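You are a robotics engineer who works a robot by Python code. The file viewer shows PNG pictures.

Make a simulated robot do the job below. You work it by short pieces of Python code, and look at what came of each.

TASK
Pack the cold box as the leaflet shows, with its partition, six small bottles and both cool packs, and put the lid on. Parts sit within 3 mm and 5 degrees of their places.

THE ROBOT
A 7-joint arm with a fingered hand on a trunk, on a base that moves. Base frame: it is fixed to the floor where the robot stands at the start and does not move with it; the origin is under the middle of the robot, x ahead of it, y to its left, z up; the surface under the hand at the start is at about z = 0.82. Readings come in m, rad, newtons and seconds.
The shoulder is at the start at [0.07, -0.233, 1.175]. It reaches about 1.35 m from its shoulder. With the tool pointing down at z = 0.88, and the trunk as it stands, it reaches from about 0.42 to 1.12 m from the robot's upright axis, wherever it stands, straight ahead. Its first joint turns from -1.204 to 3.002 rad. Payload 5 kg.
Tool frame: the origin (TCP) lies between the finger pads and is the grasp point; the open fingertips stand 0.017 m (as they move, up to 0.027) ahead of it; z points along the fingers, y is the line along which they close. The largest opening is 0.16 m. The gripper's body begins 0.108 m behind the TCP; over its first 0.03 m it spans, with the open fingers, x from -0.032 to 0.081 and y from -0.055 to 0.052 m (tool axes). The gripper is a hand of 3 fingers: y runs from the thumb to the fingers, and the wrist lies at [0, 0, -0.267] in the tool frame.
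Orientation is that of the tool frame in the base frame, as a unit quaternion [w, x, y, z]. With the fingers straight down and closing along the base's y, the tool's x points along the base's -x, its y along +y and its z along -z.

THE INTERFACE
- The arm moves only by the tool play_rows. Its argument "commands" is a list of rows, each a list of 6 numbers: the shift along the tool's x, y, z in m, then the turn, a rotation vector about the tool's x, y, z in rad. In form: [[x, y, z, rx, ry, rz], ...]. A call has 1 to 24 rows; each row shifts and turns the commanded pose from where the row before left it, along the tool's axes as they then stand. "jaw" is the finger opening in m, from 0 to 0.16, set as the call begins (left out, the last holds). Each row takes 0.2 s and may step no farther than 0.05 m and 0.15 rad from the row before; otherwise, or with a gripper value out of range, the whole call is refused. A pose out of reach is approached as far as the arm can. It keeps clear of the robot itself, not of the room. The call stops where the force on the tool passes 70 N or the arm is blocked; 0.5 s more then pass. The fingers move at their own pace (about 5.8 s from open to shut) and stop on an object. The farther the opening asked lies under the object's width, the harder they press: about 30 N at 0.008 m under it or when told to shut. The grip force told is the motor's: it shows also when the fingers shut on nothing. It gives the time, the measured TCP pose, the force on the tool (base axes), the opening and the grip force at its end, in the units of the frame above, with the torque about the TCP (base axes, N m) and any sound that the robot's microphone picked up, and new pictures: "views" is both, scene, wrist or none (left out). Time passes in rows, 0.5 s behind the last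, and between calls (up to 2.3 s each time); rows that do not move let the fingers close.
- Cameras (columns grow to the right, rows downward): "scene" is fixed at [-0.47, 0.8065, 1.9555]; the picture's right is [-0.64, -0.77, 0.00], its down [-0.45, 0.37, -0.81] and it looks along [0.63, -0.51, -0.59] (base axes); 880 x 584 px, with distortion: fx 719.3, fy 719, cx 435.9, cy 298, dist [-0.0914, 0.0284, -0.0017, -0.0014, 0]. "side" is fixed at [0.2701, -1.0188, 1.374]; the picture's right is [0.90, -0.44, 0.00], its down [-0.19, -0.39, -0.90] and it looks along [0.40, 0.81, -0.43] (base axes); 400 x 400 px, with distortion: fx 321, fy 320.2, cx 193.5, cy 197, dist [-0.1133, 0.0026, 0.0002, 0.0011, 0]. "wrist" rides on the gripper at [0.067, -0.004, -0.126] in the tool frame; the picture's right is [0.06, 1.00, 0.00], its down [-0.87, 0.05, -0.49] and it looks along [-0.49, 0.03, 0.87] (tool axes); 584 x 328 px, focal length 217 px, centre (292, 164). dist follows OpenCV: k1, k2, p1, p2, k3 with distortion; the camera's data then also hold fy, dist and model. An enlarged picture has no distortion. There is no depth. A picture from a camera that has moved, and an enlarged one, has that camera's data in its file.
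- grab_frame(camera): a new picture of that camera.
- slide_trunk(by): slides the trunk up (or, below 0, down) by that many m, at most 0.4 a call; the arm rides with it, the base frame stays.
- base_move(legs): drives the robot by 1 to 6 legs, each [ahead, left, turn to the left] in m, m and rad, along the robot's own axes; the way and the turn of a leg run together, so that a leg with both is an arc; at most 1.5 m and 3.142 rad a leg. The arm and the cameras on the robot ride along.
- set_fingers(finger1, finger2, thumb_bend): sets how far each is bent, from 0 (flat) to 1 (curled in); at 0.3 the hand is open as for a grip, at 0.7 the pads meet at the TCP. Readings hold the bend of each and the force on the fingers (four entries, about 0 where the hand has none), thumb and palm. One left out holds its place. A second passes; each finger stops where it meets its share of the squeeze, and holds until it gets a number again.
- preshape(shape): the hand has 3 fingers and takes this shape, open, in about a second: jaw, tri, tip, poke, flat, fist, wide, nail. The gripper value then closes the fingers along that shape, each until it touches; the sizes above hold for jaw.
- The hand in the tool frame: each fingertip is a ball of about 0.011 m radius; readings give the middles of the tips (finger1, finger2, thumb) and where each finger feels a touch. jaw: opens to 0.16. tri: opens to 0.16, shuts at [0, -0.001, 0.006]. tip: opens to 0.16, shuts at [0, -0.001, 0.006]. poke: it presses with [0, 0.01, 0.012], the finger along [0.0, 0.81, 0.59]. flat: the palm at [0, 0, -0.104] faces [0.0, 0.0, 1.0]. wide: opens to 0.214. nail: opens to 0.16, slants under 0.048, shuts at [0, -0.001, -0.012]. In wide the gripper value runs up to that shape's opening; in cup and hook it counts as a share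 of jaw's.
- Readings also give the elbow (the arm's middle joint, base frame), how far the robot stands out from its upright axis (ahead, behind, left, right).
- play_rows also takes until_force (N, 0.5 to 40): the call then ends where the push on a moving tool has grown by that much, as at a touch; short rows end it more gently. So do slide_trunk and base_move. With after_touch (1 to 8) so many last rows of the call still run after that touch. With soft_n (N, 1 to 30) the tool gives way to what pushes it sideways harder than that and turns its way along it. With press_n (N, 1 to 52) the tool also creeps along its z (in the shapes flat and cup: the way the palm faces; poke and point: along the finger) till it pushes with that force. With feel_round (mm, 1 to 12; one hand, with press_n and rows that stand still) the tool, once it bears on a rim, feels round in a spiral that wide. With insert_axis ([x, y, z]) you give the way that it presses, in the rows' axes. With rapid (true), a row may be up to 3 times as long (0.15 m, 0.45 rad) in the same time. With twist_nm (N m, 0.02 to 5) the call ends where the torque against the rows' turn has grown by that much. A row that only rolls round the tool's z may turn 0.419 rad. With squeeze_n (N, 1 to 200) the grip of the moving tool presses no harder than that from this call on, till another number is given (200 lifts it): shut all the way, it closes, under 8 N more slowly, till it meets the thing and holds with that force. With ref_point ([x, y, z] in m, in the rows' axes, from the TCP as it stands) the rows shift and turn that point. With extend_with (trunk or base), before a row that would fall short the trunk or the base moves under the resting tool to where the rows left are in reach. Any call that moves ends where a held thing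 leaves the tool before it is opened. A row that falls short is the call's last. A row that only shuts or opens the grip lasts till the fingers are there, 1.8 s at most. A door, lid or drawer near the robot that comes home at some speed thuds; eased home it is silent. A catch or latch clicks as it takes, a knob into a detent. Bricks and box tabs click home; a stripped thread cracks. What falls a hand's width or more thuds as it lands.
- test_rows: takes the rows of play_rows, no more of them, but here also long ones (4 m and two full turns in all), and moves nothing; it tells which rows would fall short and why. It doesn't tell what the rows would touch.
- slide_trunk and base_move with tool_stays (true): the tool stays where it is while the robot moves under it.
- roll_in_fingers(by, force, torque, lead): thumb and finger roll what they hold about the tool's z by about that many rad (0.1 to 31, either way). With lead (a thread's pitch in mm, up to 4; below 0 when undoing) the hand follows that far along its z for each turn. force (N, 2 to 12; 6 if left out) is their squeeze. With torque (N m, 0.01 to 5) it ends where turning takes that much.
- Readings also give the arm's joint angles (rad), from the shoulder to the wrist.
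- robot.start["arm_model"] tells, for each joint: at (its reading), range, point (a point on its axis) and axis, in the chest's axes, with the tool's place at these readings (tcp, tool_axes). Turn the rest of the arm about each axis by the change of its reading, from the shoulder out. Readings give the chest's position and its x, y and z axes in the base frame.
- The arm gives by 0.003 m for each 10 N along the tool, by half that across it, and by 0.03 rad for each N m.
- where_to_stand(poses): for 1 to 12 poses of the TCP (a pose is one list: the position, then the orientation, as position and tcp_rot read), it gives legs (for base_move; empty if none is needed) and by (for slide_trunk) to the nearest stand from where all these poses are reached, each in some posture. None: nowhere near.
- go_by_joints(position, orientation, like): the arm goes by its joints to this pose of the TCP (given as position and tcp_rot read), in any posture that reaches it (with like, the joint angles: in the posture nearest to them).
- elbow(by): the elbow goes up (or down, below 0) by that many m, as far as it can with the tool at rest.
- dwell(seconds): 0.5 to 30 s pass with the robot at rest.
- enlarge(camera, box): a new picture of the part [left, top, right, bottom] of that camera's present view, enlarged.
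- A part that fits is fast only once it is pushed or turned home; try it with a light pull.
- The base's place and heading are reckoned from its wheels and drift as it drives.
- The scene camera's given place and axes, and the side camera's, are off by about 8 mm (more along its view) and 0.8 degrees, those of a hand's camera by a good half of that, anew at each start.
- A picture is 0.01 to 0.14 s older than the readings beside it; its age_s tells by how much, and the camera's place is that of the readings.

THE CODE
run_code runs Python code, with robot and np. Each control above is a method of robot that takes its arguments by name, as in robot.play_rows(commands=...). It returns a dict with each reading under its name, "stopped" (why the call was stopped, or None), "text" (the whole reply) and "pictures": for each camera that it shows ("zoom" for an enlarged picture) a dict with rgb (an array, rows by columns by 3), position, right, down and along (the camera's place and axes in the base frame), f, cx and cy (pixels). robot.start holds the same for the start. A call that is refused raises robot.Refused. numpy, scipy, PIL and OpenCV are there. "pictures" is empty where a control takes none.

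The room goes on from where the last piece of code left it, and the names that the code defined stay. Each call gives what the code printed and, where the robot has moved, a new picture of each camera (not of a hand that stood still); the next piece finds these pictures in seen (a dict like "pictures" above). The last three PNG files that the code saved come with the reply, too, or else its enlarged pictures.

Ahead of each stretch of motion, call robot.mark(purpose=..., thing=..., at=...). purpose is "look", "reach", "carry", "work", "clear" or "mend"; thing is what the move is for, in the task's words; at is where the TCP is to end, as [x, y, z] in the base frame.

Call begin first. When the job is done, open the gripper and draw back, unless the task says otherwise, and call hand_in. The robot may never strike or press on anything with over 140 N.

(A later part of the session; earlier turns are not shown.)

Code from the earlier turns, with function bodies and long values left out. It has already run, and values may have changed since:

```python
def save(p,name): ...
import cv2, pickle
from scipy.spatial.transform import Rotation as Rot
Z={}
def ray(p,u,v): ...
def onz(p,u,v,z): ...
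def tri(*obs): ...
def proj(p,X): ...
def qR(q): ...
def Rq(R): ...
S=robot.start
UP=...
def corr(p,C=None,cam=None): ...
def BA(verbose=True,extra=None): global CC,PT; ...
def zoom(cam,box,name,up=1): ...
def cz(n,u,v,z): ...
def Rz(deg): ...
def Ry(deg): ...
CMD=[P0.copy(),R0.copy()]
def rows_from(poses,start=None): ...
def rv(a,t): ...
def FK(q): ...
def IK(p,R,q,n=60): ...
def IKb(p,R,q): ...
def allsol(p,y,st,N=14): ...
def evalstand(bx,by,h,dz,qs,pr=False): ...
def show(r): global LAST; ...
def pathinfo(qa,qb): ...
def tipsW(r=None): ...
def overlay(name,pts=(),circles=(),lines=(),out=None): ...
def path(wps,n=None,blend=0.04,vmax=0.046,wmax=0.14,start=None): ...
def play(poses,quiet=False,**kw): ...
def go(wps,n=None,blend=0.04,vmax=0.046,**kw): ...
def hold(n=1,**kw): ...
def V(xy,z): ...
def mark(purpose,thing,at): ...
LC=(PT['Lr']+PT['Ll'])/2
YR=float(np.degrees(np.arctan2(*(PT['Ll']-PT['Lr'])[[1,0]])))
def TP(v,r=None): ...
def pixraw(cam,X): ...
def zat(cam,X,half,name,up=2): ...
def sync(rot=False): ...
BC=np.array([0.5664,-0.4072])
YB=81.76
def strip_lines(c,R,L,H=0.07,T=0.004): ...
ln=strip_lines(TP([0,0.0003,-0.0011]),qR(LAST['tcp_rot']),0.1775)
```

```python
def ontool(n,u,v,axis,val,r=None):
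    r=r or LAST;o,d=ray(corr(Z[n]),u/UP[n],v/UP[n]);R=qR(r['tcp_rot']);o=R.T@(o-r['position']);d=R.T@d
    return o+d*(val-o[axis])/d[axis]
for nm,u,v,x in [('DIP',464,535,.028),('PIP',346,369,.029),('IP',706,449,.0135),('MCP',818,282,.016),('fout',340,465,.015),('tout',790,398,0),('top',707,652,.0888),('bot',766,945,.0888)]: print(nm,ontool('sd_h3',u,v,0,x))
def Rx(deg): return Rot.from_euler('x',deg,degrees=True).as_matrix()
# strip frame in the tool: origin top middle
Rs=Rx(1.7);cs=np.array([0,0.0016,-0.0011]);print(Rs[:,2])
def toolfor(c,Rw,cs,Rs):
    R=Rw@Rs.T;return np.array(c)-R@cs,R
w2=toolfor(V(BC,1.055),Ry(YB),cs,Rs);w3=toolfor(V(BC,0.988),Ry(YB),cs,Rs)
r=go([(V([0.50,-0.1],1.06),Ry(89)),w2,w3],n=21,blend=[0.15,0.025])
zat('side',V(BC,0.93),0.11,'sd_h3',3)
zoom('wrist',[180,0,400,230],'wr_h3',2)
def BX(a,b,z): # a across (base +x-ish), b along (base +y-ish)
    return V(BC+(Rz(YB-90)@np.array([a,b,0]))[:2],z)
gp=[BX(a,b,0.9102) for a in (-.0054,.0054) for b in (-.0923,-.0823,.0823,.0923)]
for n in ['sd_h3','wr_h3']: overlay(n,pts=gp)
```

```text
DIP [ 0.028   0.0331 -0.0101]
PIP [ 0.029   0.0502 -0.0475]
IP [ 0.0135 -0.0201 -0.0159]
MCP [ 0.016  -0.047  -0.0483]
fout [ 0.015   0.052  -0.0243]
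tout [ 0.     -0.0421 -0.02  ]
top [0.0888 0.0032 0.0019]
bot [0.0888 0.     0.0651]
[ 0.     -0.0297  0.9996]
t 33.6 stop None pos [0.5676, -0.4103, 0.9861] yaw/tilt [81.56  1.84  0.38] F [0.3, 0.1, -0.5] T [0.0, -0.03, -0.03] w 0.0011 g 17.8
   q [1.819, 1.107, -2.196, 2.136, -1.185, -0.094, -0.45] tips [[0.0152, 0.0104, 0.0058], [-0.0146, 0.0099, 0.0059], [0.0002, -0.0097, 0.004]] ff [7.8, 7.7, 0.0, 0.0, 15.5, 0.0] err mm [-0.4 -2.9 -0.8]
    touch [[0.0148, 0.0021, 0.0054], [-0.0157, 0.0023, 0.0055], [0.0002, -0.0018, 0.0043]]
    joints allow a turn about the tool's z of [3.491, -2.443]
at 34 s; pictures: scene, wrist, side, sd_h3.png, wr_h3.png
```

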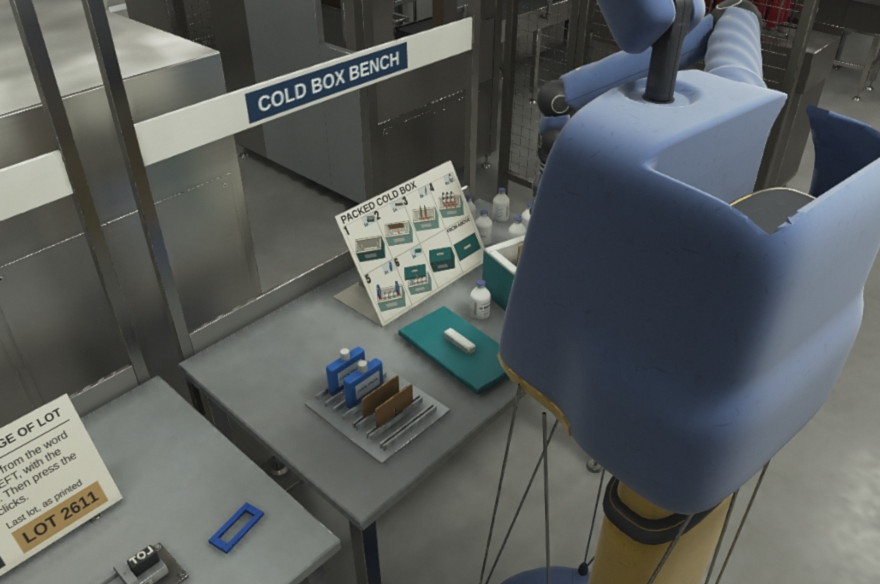

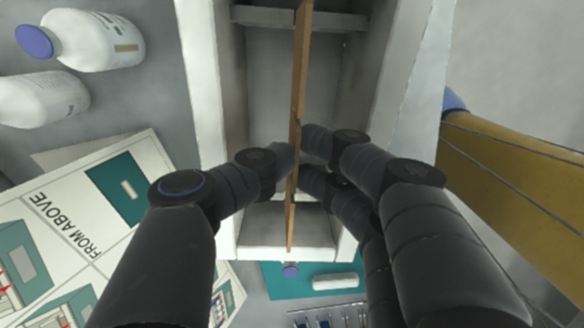

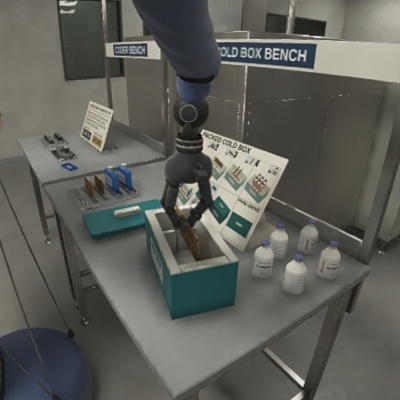

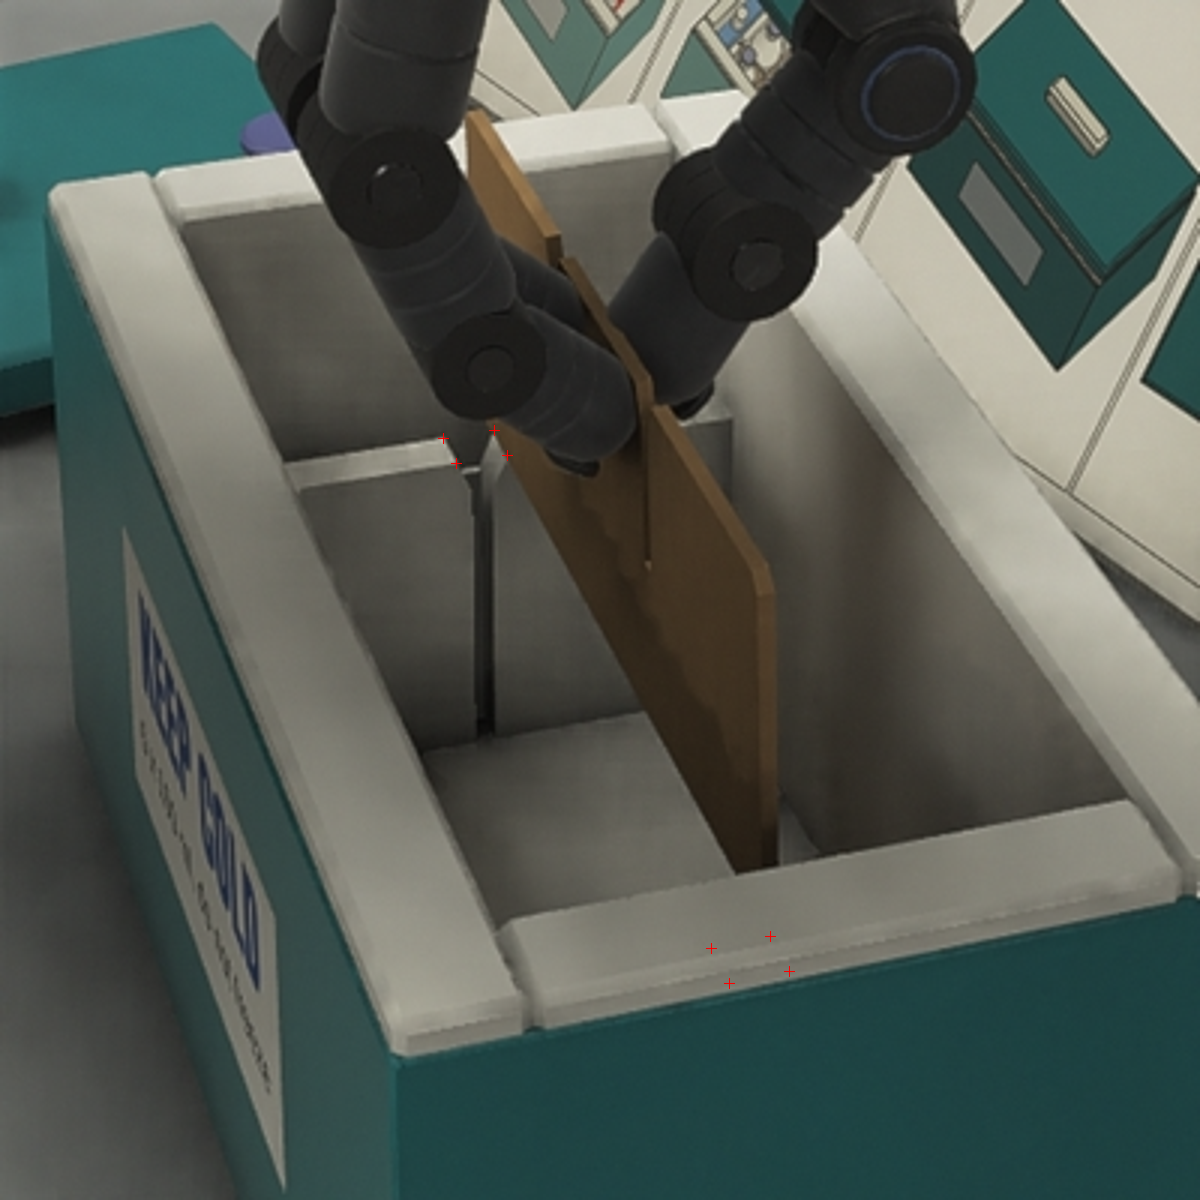

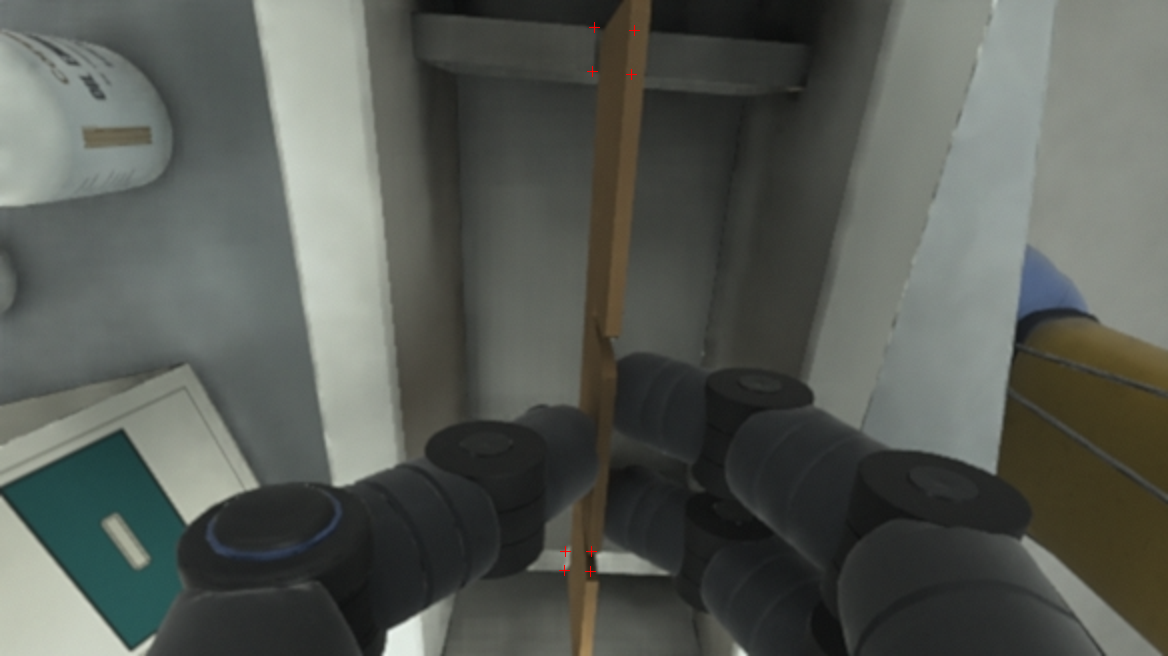

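```python
sync(True)
r=play(path([toolfor(V(BC,0.982),Ry(YB),cs,Rs),toolfor(V(BC,0.931),Ry(YB),cs,Rs)],blend=0.001,vmax=0.005),until_force=4)
zat('side',V(BC,0.93),0.11,'sd_h3',2)
zoom('wrist',[180,0,400,230],'wr_h3',2)
```

```text
t 35.5 stop stopped in row 7: the force on the tool changed by as much as was asked; the commanded pose now lies on the row's line, as far along as the tool got pos [0.5669, -0.4054, 0.9684] yaw/tilt [81.72  1.85  0.22] F [-0.1, -0.1, 0.8] T [-0.01, 0.03, 0.02] w 0.0013 g 18.0
   q [1.78, 1.094, -2.19, 2.124, -1.164, -0.117, -0.454] tips [[0.0152, 0.0104, 0.0058], [-0.0149, 0.0106, 0.0052], [0.0002, -0.0097, 0.004]] ff [7.6, 8.4, 0.0, 0.1, 15.7, 0.0] err mm [0. 0. 0.]
    touch [[0.0154, 0.002, 0.0053], [-0.0149, 0.0014, 0.0043], [0.0, -0.002, 0.0038]]
    joints allow a turn about the tool's z of [3.491, -2.443]
    stopped in row 7 the force on the tool changed by as much as was asked; the commanded pose now lies on the row's line, as far along as the tool got
at 36 s; pictures: scene, wrist, side, sd_h3.png, wr_h3.png
```

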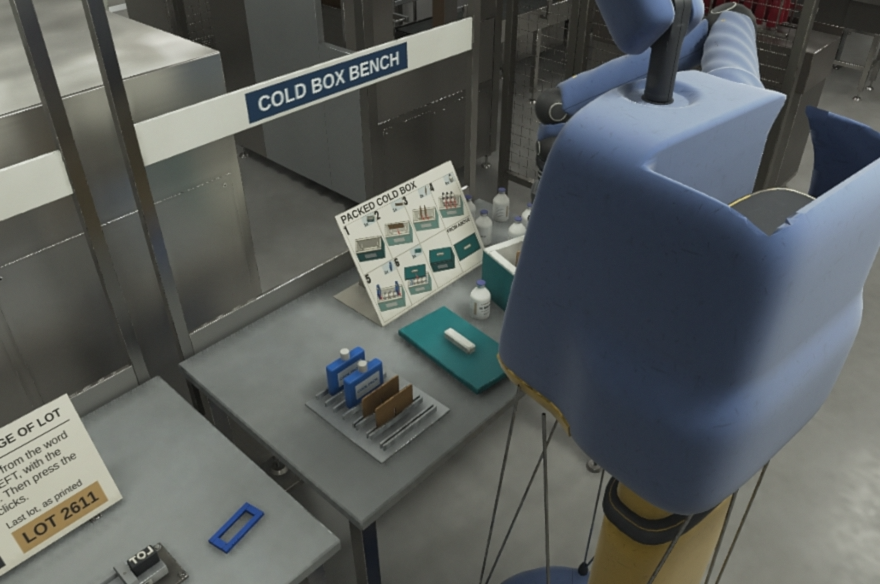

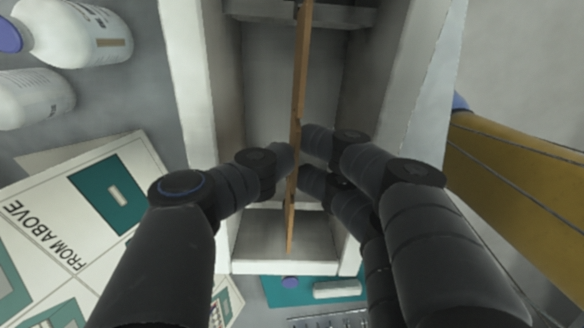

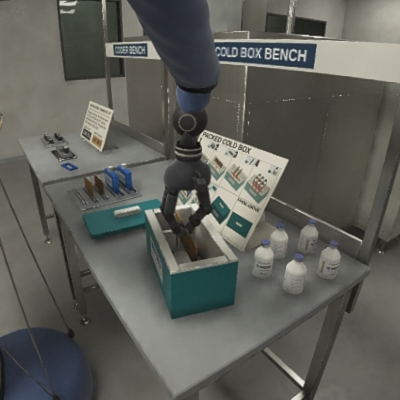

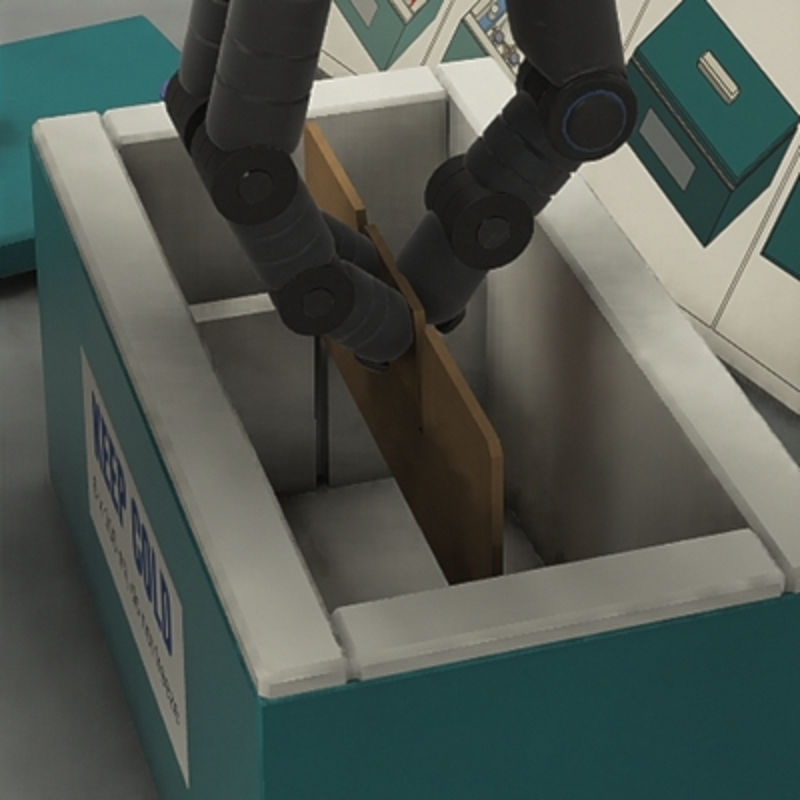

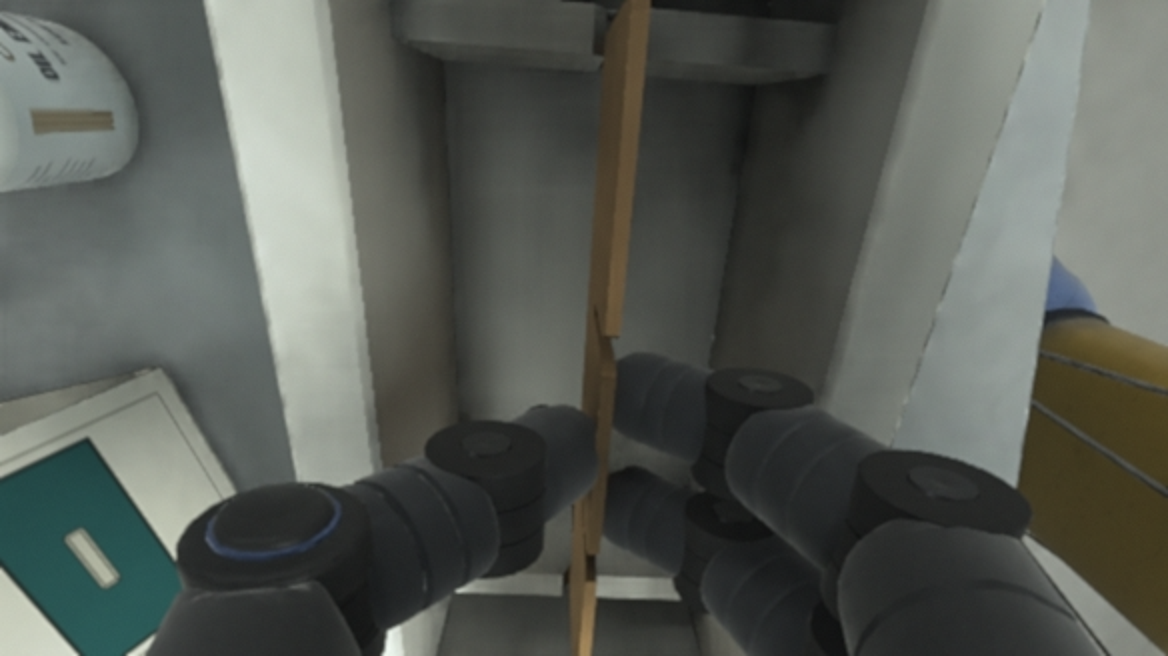

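```python
zoom('wrist',[270,0,335,45],'wr_a',2)
zoom('wrist',[260,185,325,225],'wr_b',2)
zoom('side',[140,195,250,325],'sd_box2',2)
ln=strip_lines(TP(cs),qR(LAST['tcp_rot'])@Rs,0.1775)
for n in ['wr_a','wr_b']: overlay(n,pts=gp,lines=ln)
def shift(a,b,box):
    A=cv2.cvtColor(np.asarray(Z[a]['rgb']).astype(np.uint8),cv2.COLOR_RGB2GRAY).astype(np.float32)[box[1]:box[3],box[0]:box[2]]
    B=cv2.cvtColor(np.asarray(Z[b]['rgb']).astype(np.uint8),cv2.COLOR_RGB2GRAY).astype(np.float32)[box[1]:box[3],box[0]:box[2]]
    W=np.eye(2,3,dtype=np.float32);c,W=cv2.findTransformECC(A,B,W,cv2.MOTION_TRANSLATION);return W[:,2].round(2),round(c,3)
for bx in [(105,215,165,265),(285,175,345,220),(40,35,85,65)]: print(shift('sd_box','sd_box2',bx))
p=corr(Z['sd_box']);print(proj(p,PT['NRg']+[0,.001,0])-proj(p,PT['NRg']),proj(p,PT['NRg']+[.001,0,0])-proj(p,PT['NRg']))
print(Z['wr_a']['position'],TP([0.067,-0.004,-0.126]),S['pictures']['wrist']['position'],TP([0.067,-0.004,-0.126],S))
```

```text
(array([-1.08, -1.94], dtype=float32), 0.991)
(array([-0.57, -0.76], dtype=float32), 0.965)
(array([-0.04, -1.39], dtype=float32), 0.985)
[-0.5748 -0.8688] [ 1.3659 -0.4208]
[ 0.5657 -0.4725  1.095 ] [ 0.5653 -0.4728  1.0943] [ 0.5858 -0.4697  1.2193] [ 0.5859 -0.4689  1.2182]
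at 36 s; pictures: sd_box2.png, wr_a.png, wr_b.png
```

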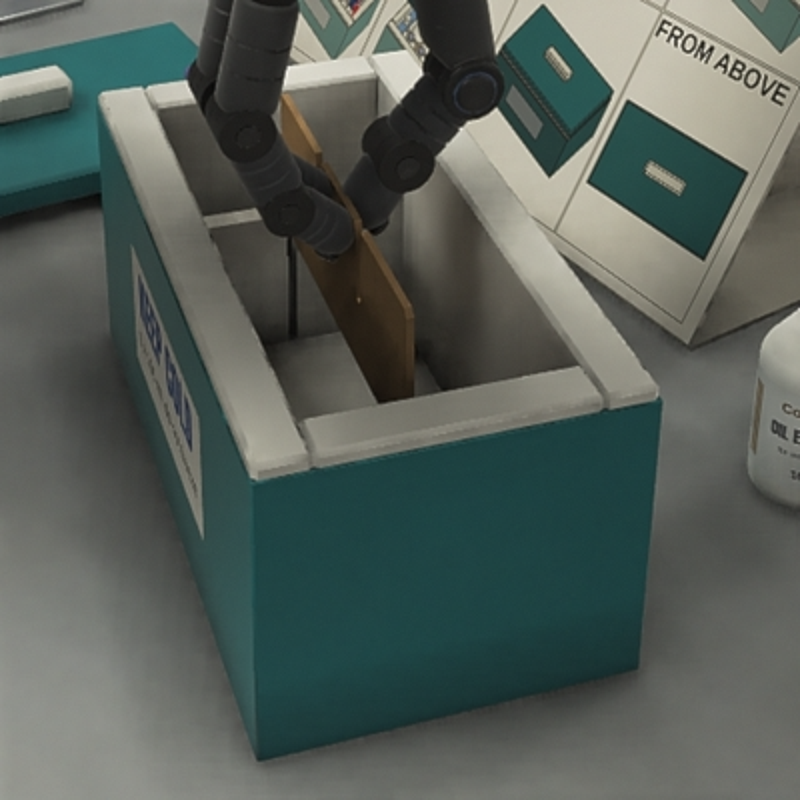

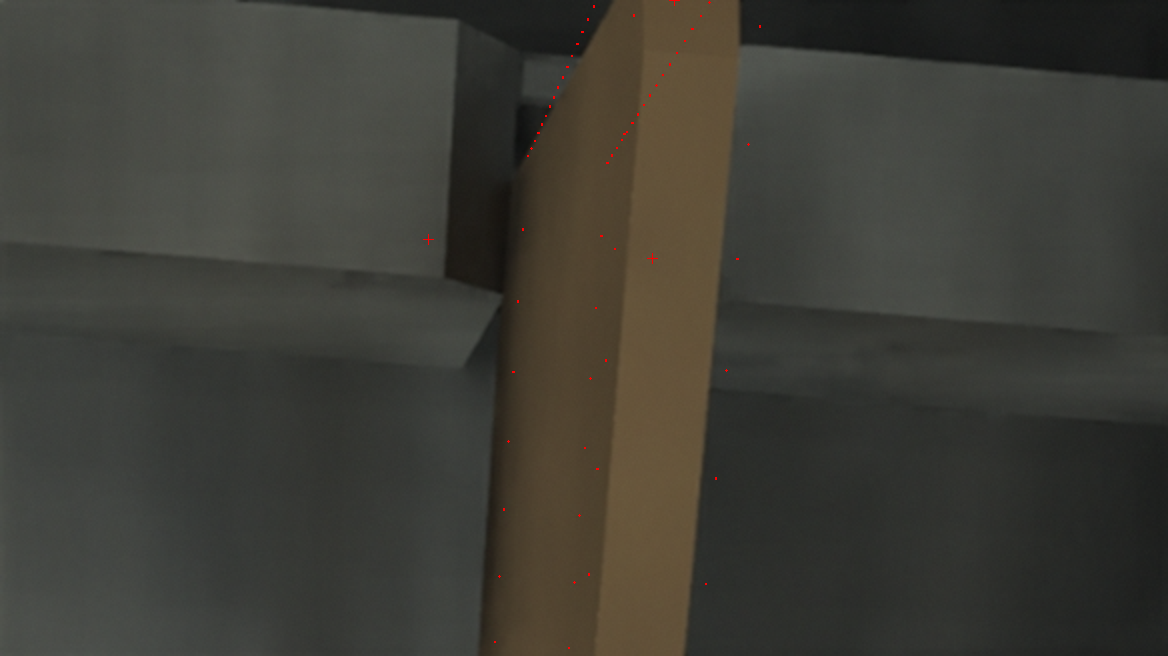

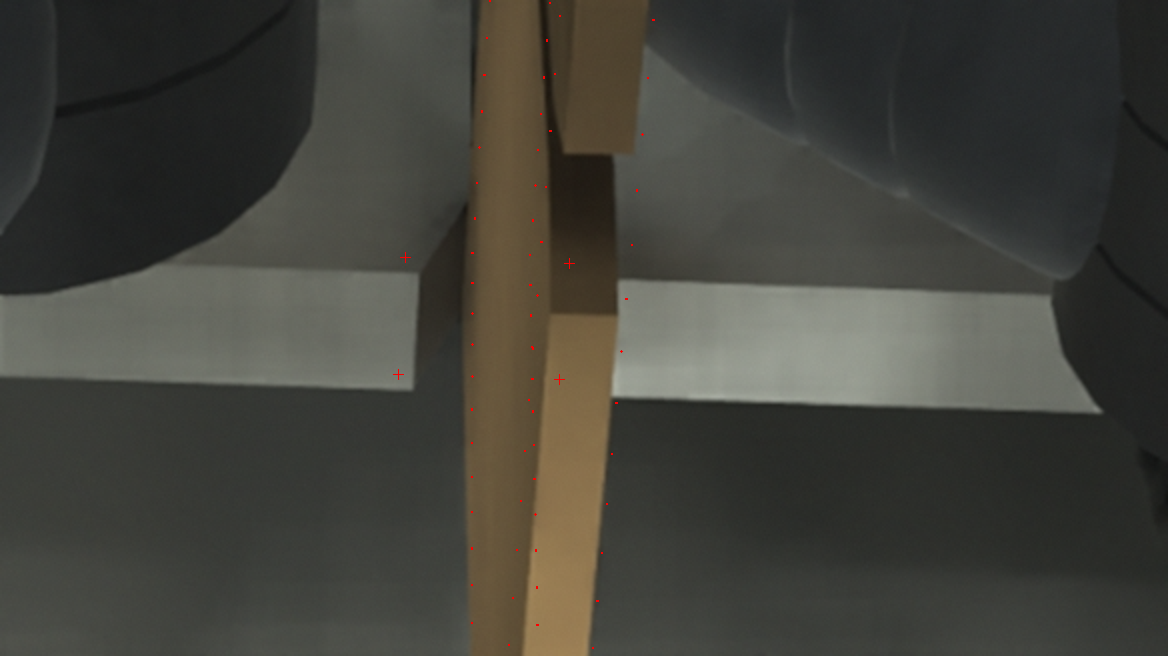

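```python
p=CMD[0]+np.array([-0.0001,-0.0007,-0.004])
r=play(path([(p,CMD[1]),(V(p,0.930),CMD[1])],blend=0.001,vmax=0.005),until_force=5)
zat('side',V(BC,0.93),0.11,'sd_h3',2)
zoom('wrist',[180,0,400,230],'wr_h3',2)
```

```text
t 36.8 stop stopped in row 4: the force on the tool changed by as much as was asked; the commanded pose now lies on the row's line, as far along as the tool got pos [0.5679, -0.4061, 0.9645] yaw/tilt [81.72  1.84  0.38] F [-0.7, -0.5, -0.7] T [0.04, 0.04, 0.03] w 0.0016 g 18.2
   q [1.782, 1.094, -2.196, 2.122, -1.161, -0.117, -0.456] tips [[0.0152, 0.0104, 0.0058], [-0.0149, 0.0106, 0.0052], [0.0002, -0.0097, 0.004]] ff [7.6, 8.4, 0.0, 0.0, 15.7, 0.1] err mm [0. 0. 0.]
    touch [[0.0149, 0.0014, 0.0043], [-0.015, 0.0015, 0.0047], [0.0004, -0.0008, 0.0044]]
    joints allow a turn about the tool's z of [3.491, -2.443]
    stopped in row 4 the force on the tool changed by as much as was asked; the commanded pose now lies on the row's line, as far along as the tool got
at 37 s; pictures: scene, wrist, side, sd_h3.png, wr_h3.png
```

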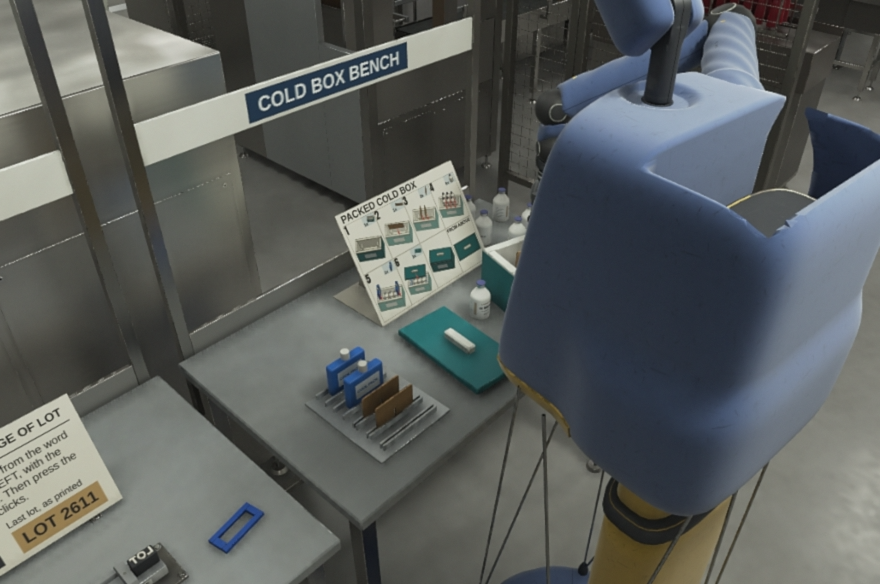

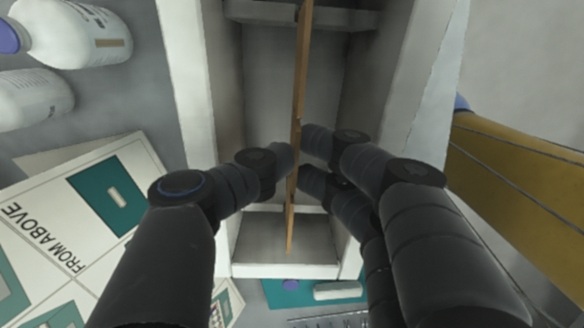

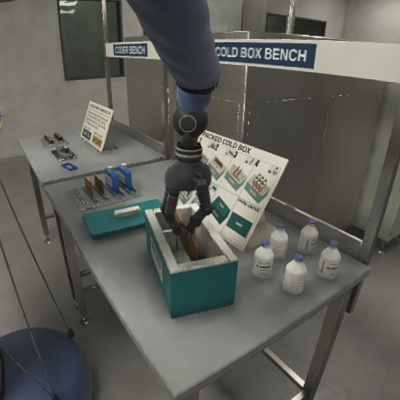

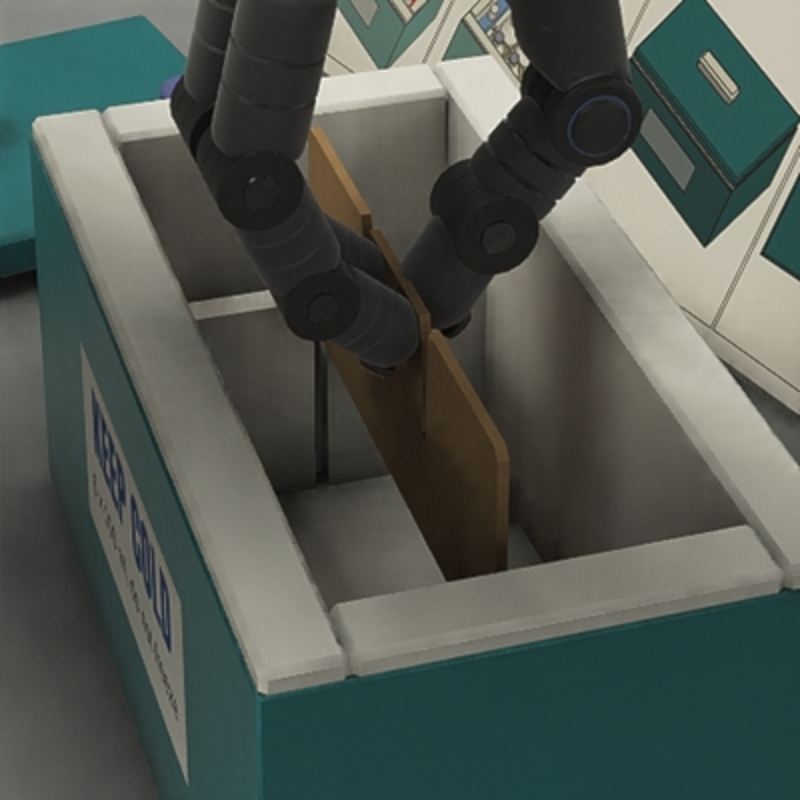

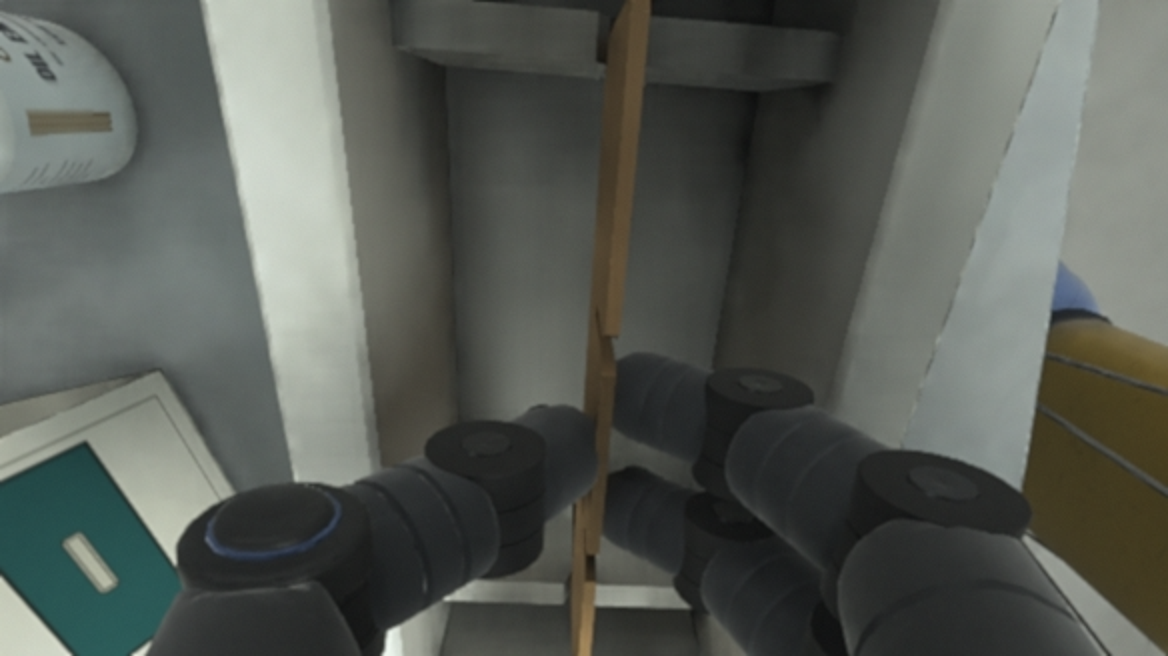

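```python
zoom('wrist',[270,0,335,45],'wr_a',2)
zoom('side',[140,195,250,325],'sd_box2',2)
for bx in [(105,215,165,265),(285,175,345,220),(40,35,85,65)]: print(shift('sd_box','sd_box2',bx))
zat('side',BX(0,0.082,0.9),0.05,'sd_h3',2)
ln=strip_lines(TP(cs),qR(LAST['tcp_rot'])@Rs,0.1775,T=0.003)
for n in ['wr_a','sd_h3']: overlay(n,pts=gp,lines=ln)
print(r['text'])
```

```text
(array([-1.58, -3.43], dtype=float32), 0.97)
(array([-1.32, -2.07], dtype=float32), 0.951)
(array([-0.1 , -2.12], dtype=float32), 0.99)
clock: 36.8
position: [0.5679, -0.4061, 0.9645]
tcp_rot: [-0.01, -0.654, 0.756, 0.013]
contact_force: [-0.7, -0.5, -0.7]
torque: [0.04, 0.04, 0.03]
gripper_width: 0.0016
grasp_force: 18.2
shape: jaw
bend: [0.7, 0.7, 0.71]
finger forces: [7.6, 8.4, 0.0, 0.0, 15.7, 0.1]
fingertips: [[0.0152, 0.0104, 0.0058], [-0.0149, 0.0106, 0.0052], [0.0002, -0.0097, 0.004]]
touch: [[0.0149, 0.0014, 0.0043], [-0.015, 0.0015, 0.0047], [0.0004, -0.0008, 0.0044]]
joint angles: [1.782, 1.094, -2.196, 2.122, -1.161, -0.117, -0.456]
elbow: [0.3531, -0.7177, 1.5096]
joints allow a turn about the tool's z of: [3.491, -2.443]
trunk travel left (down, up): [-0.863, 0.077]
robot x, y, heading: [-0.0005, 0.0011, 0.0]
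stands out: [0.66, 0.28, 0.28, 0.822]
chest position: [0.0056, -0.0075, 1.4697]
chest axes: [[1.0, 0.0002, -0.0036], [-0.0002, 1.0, 0.0051], [0.0036, -0.0051, 1.0]]
stopped in row 4: the force on the tool changed by as much as was asked; the commanded pose now lies on the row's line, as far along as the tool got
at 37 s; pictures: sd_box2.png, wr_a.png, sd_h3.png
```

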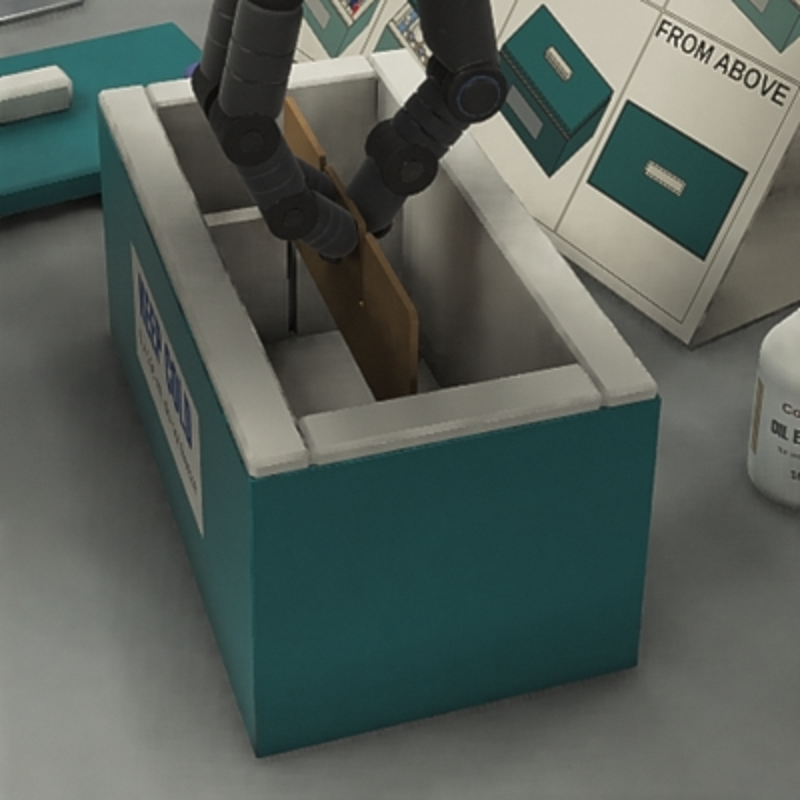

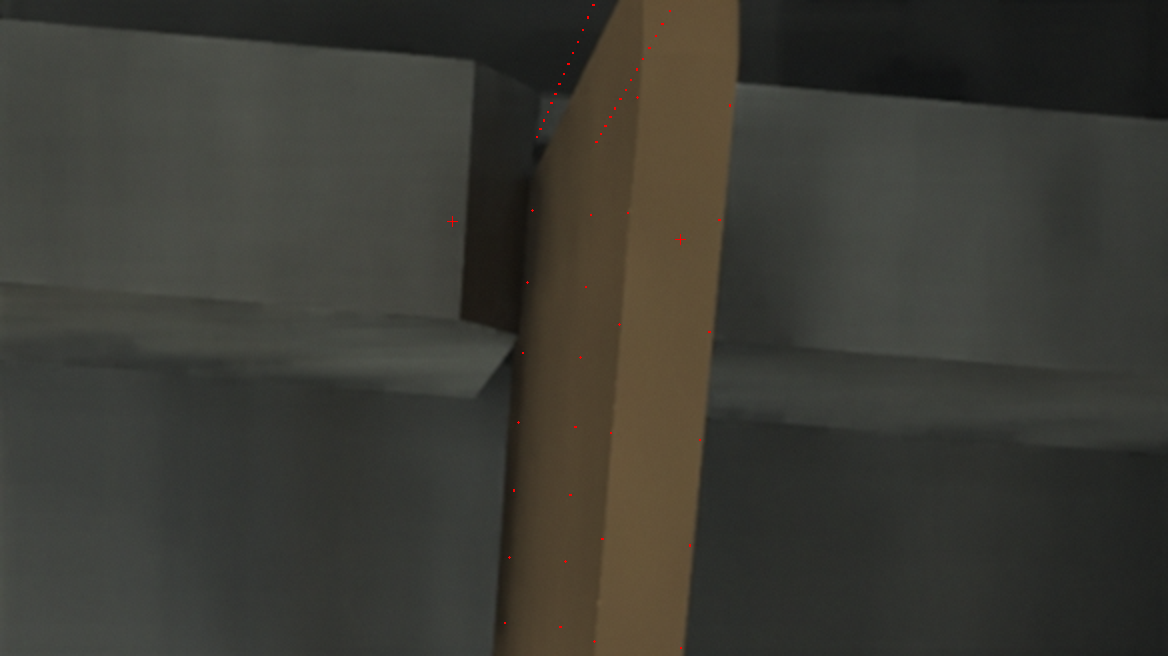

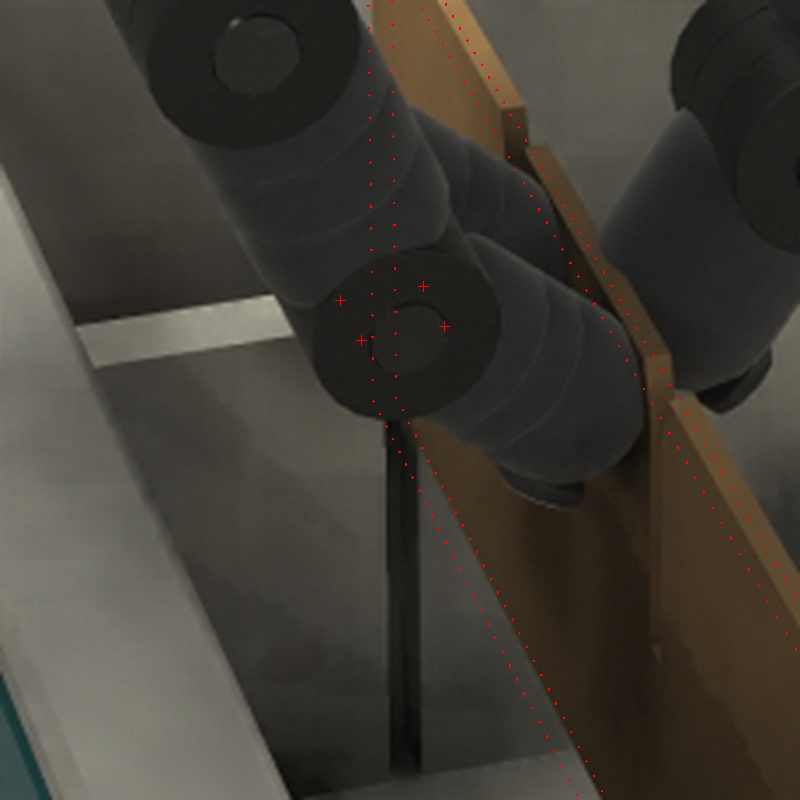

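```python
r=play(path([(V(CMD[0],0.930),CMD[1])],vmax=0.003),until_force=7)
zoom('side',[140,195,250,325],'sd_box2',2)
for bx in [(105,215,165,265),(285,175,345,220),(40,35,85,65)]: print(shift('sd_box','sd_box2',bx))
zoom('wrist',[180,0,400,230],'wr_h3',2)
```

```text
t 40.8 stop None pos [0.567, -0.406, 0.9307] yaw/tilt [81.56  1.85  0.22] F [-0.1, -0.4, 0.0] T [-0.01, 0.0, -0.02] w 0.0013 g 18.4
   q [1.662, 1.094, -2.128, 2.084, -1.145, -0.168, -0.485] tips [[0.0152, 0.0104, 0.0058], [-0.0149, 0.0106, 0.0052], [0.0002, -0.0097, 0.004]] ff [8.4, 8.1, 0.1, 0.1, 16.3, 0.1] err mm [-0.9  0.1  0.7]
    touch [[0.0146, 0.0013, 0.0046], [-0.0146, 0.0025, 0.0047], [0.0004, -0.0006, 0.0032]]
    joints allow a turn about the tool's z of [3.491, -2.443]
(array([-1.47, -3.38], dtype=float32), 0.969)
(array([-1.29, -1.97], dtype=float32), 0.947)
(array([-0.14, -2.15], dtype=float32), 0.988)
at 41 s; pictures: scene, wrist, side, sd_box2.png, wr_h3.png
```

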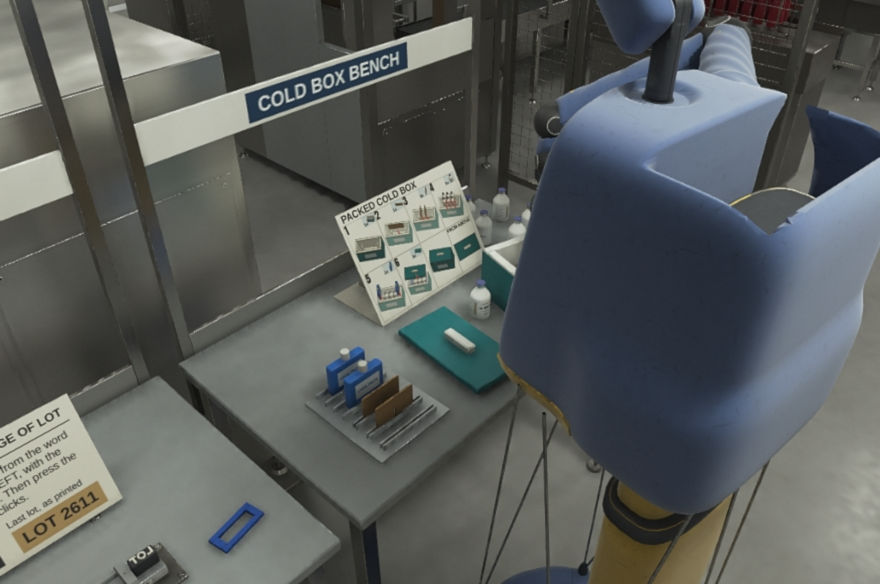

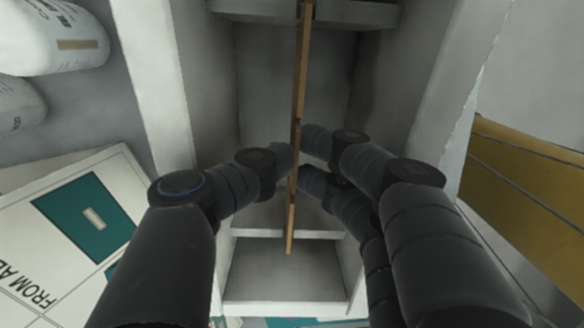

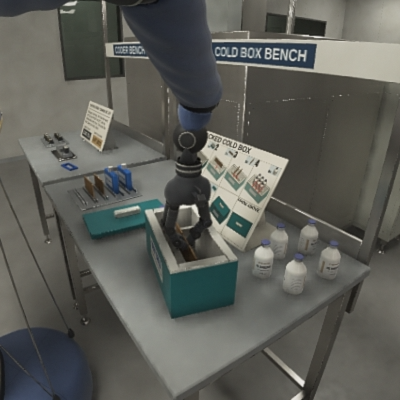

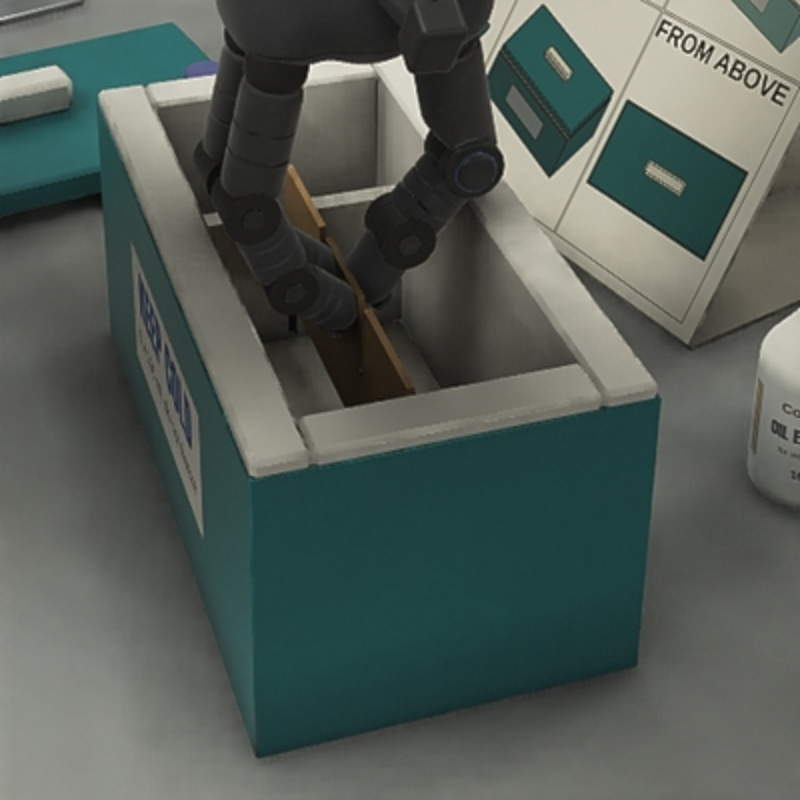

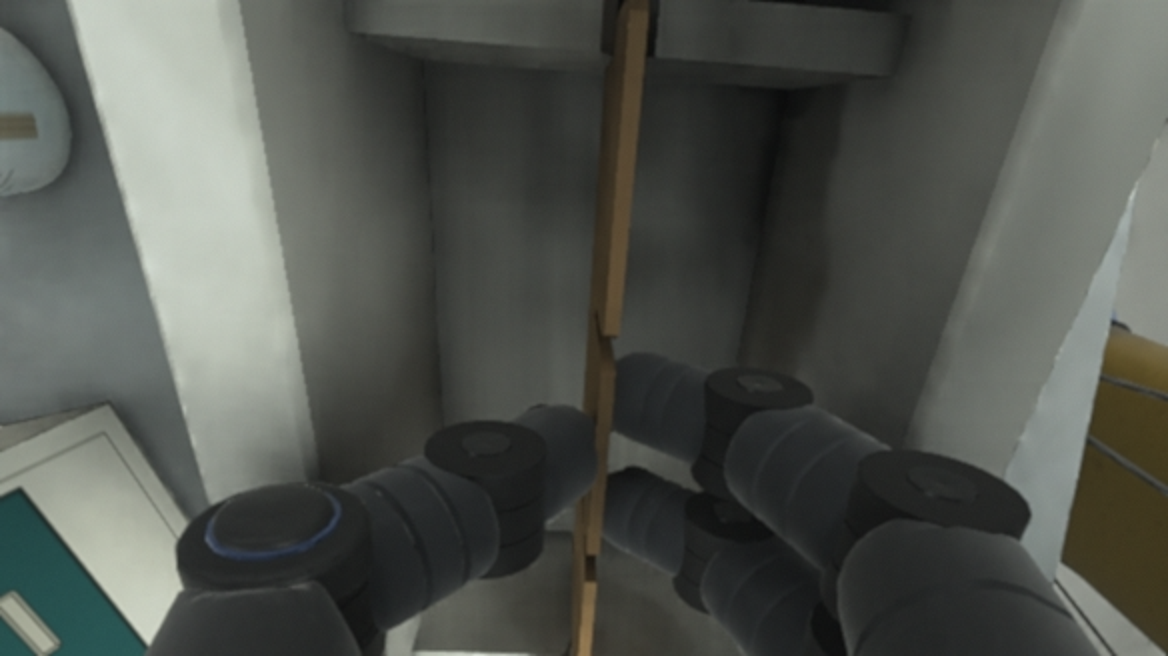

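```python
mark('clear','long partition strip',V(CMD[0],1.0))
r=hold(2,jaw=0.012)
zoom('side',[140,195,250,325],'sd_box2',2)
for bx in [(105,215,165,265),(285,175,345,220),(40,35,85,65)]: print(shift('sd_box','sd_box2',bx))
zoom('wrist',[180,0,400,260],'wr_h3',2)
```

```text
t 42.5 stop None pos [0.5665, -0.4059, 0.931] yaw/tilt [81.72  1.53  0.19] F [-2.4, 0.7, 1.3] T [0.0, -0.09, -0.01] w 0.0117 g 0.0
   q [1.662, 1.094, -2.128, 2.086, -1.145, -0.171, -0.485] tips [[0.0147, 0.0155, 0.0056], [-0.0151, 0.0158, 0.0064], [-0.0007, -0.0163, 0.0046]] ff [0.0, 0.0, 0.0, 0.1, 2.5, 0.1] err mm [-1.4  0.2  1. ]
    mean force [-0.77, -0.16, 0.21]
    touch [None, None, [0.0004, -0.0537, -0.0276]]
    joints allow a turn about the tool's z of [3.491, -2.443]
(array([-1.4 , -3.36], dtype=float32), 0.974)
(array([-1.26, -1.99], dtype=float32), 0.947)
(array([-0.13, -2.11], dtype=float32), 0.989)
at 43 s; pictures: scene, wrist, side, sd_box2.png, wr_h3.png
```

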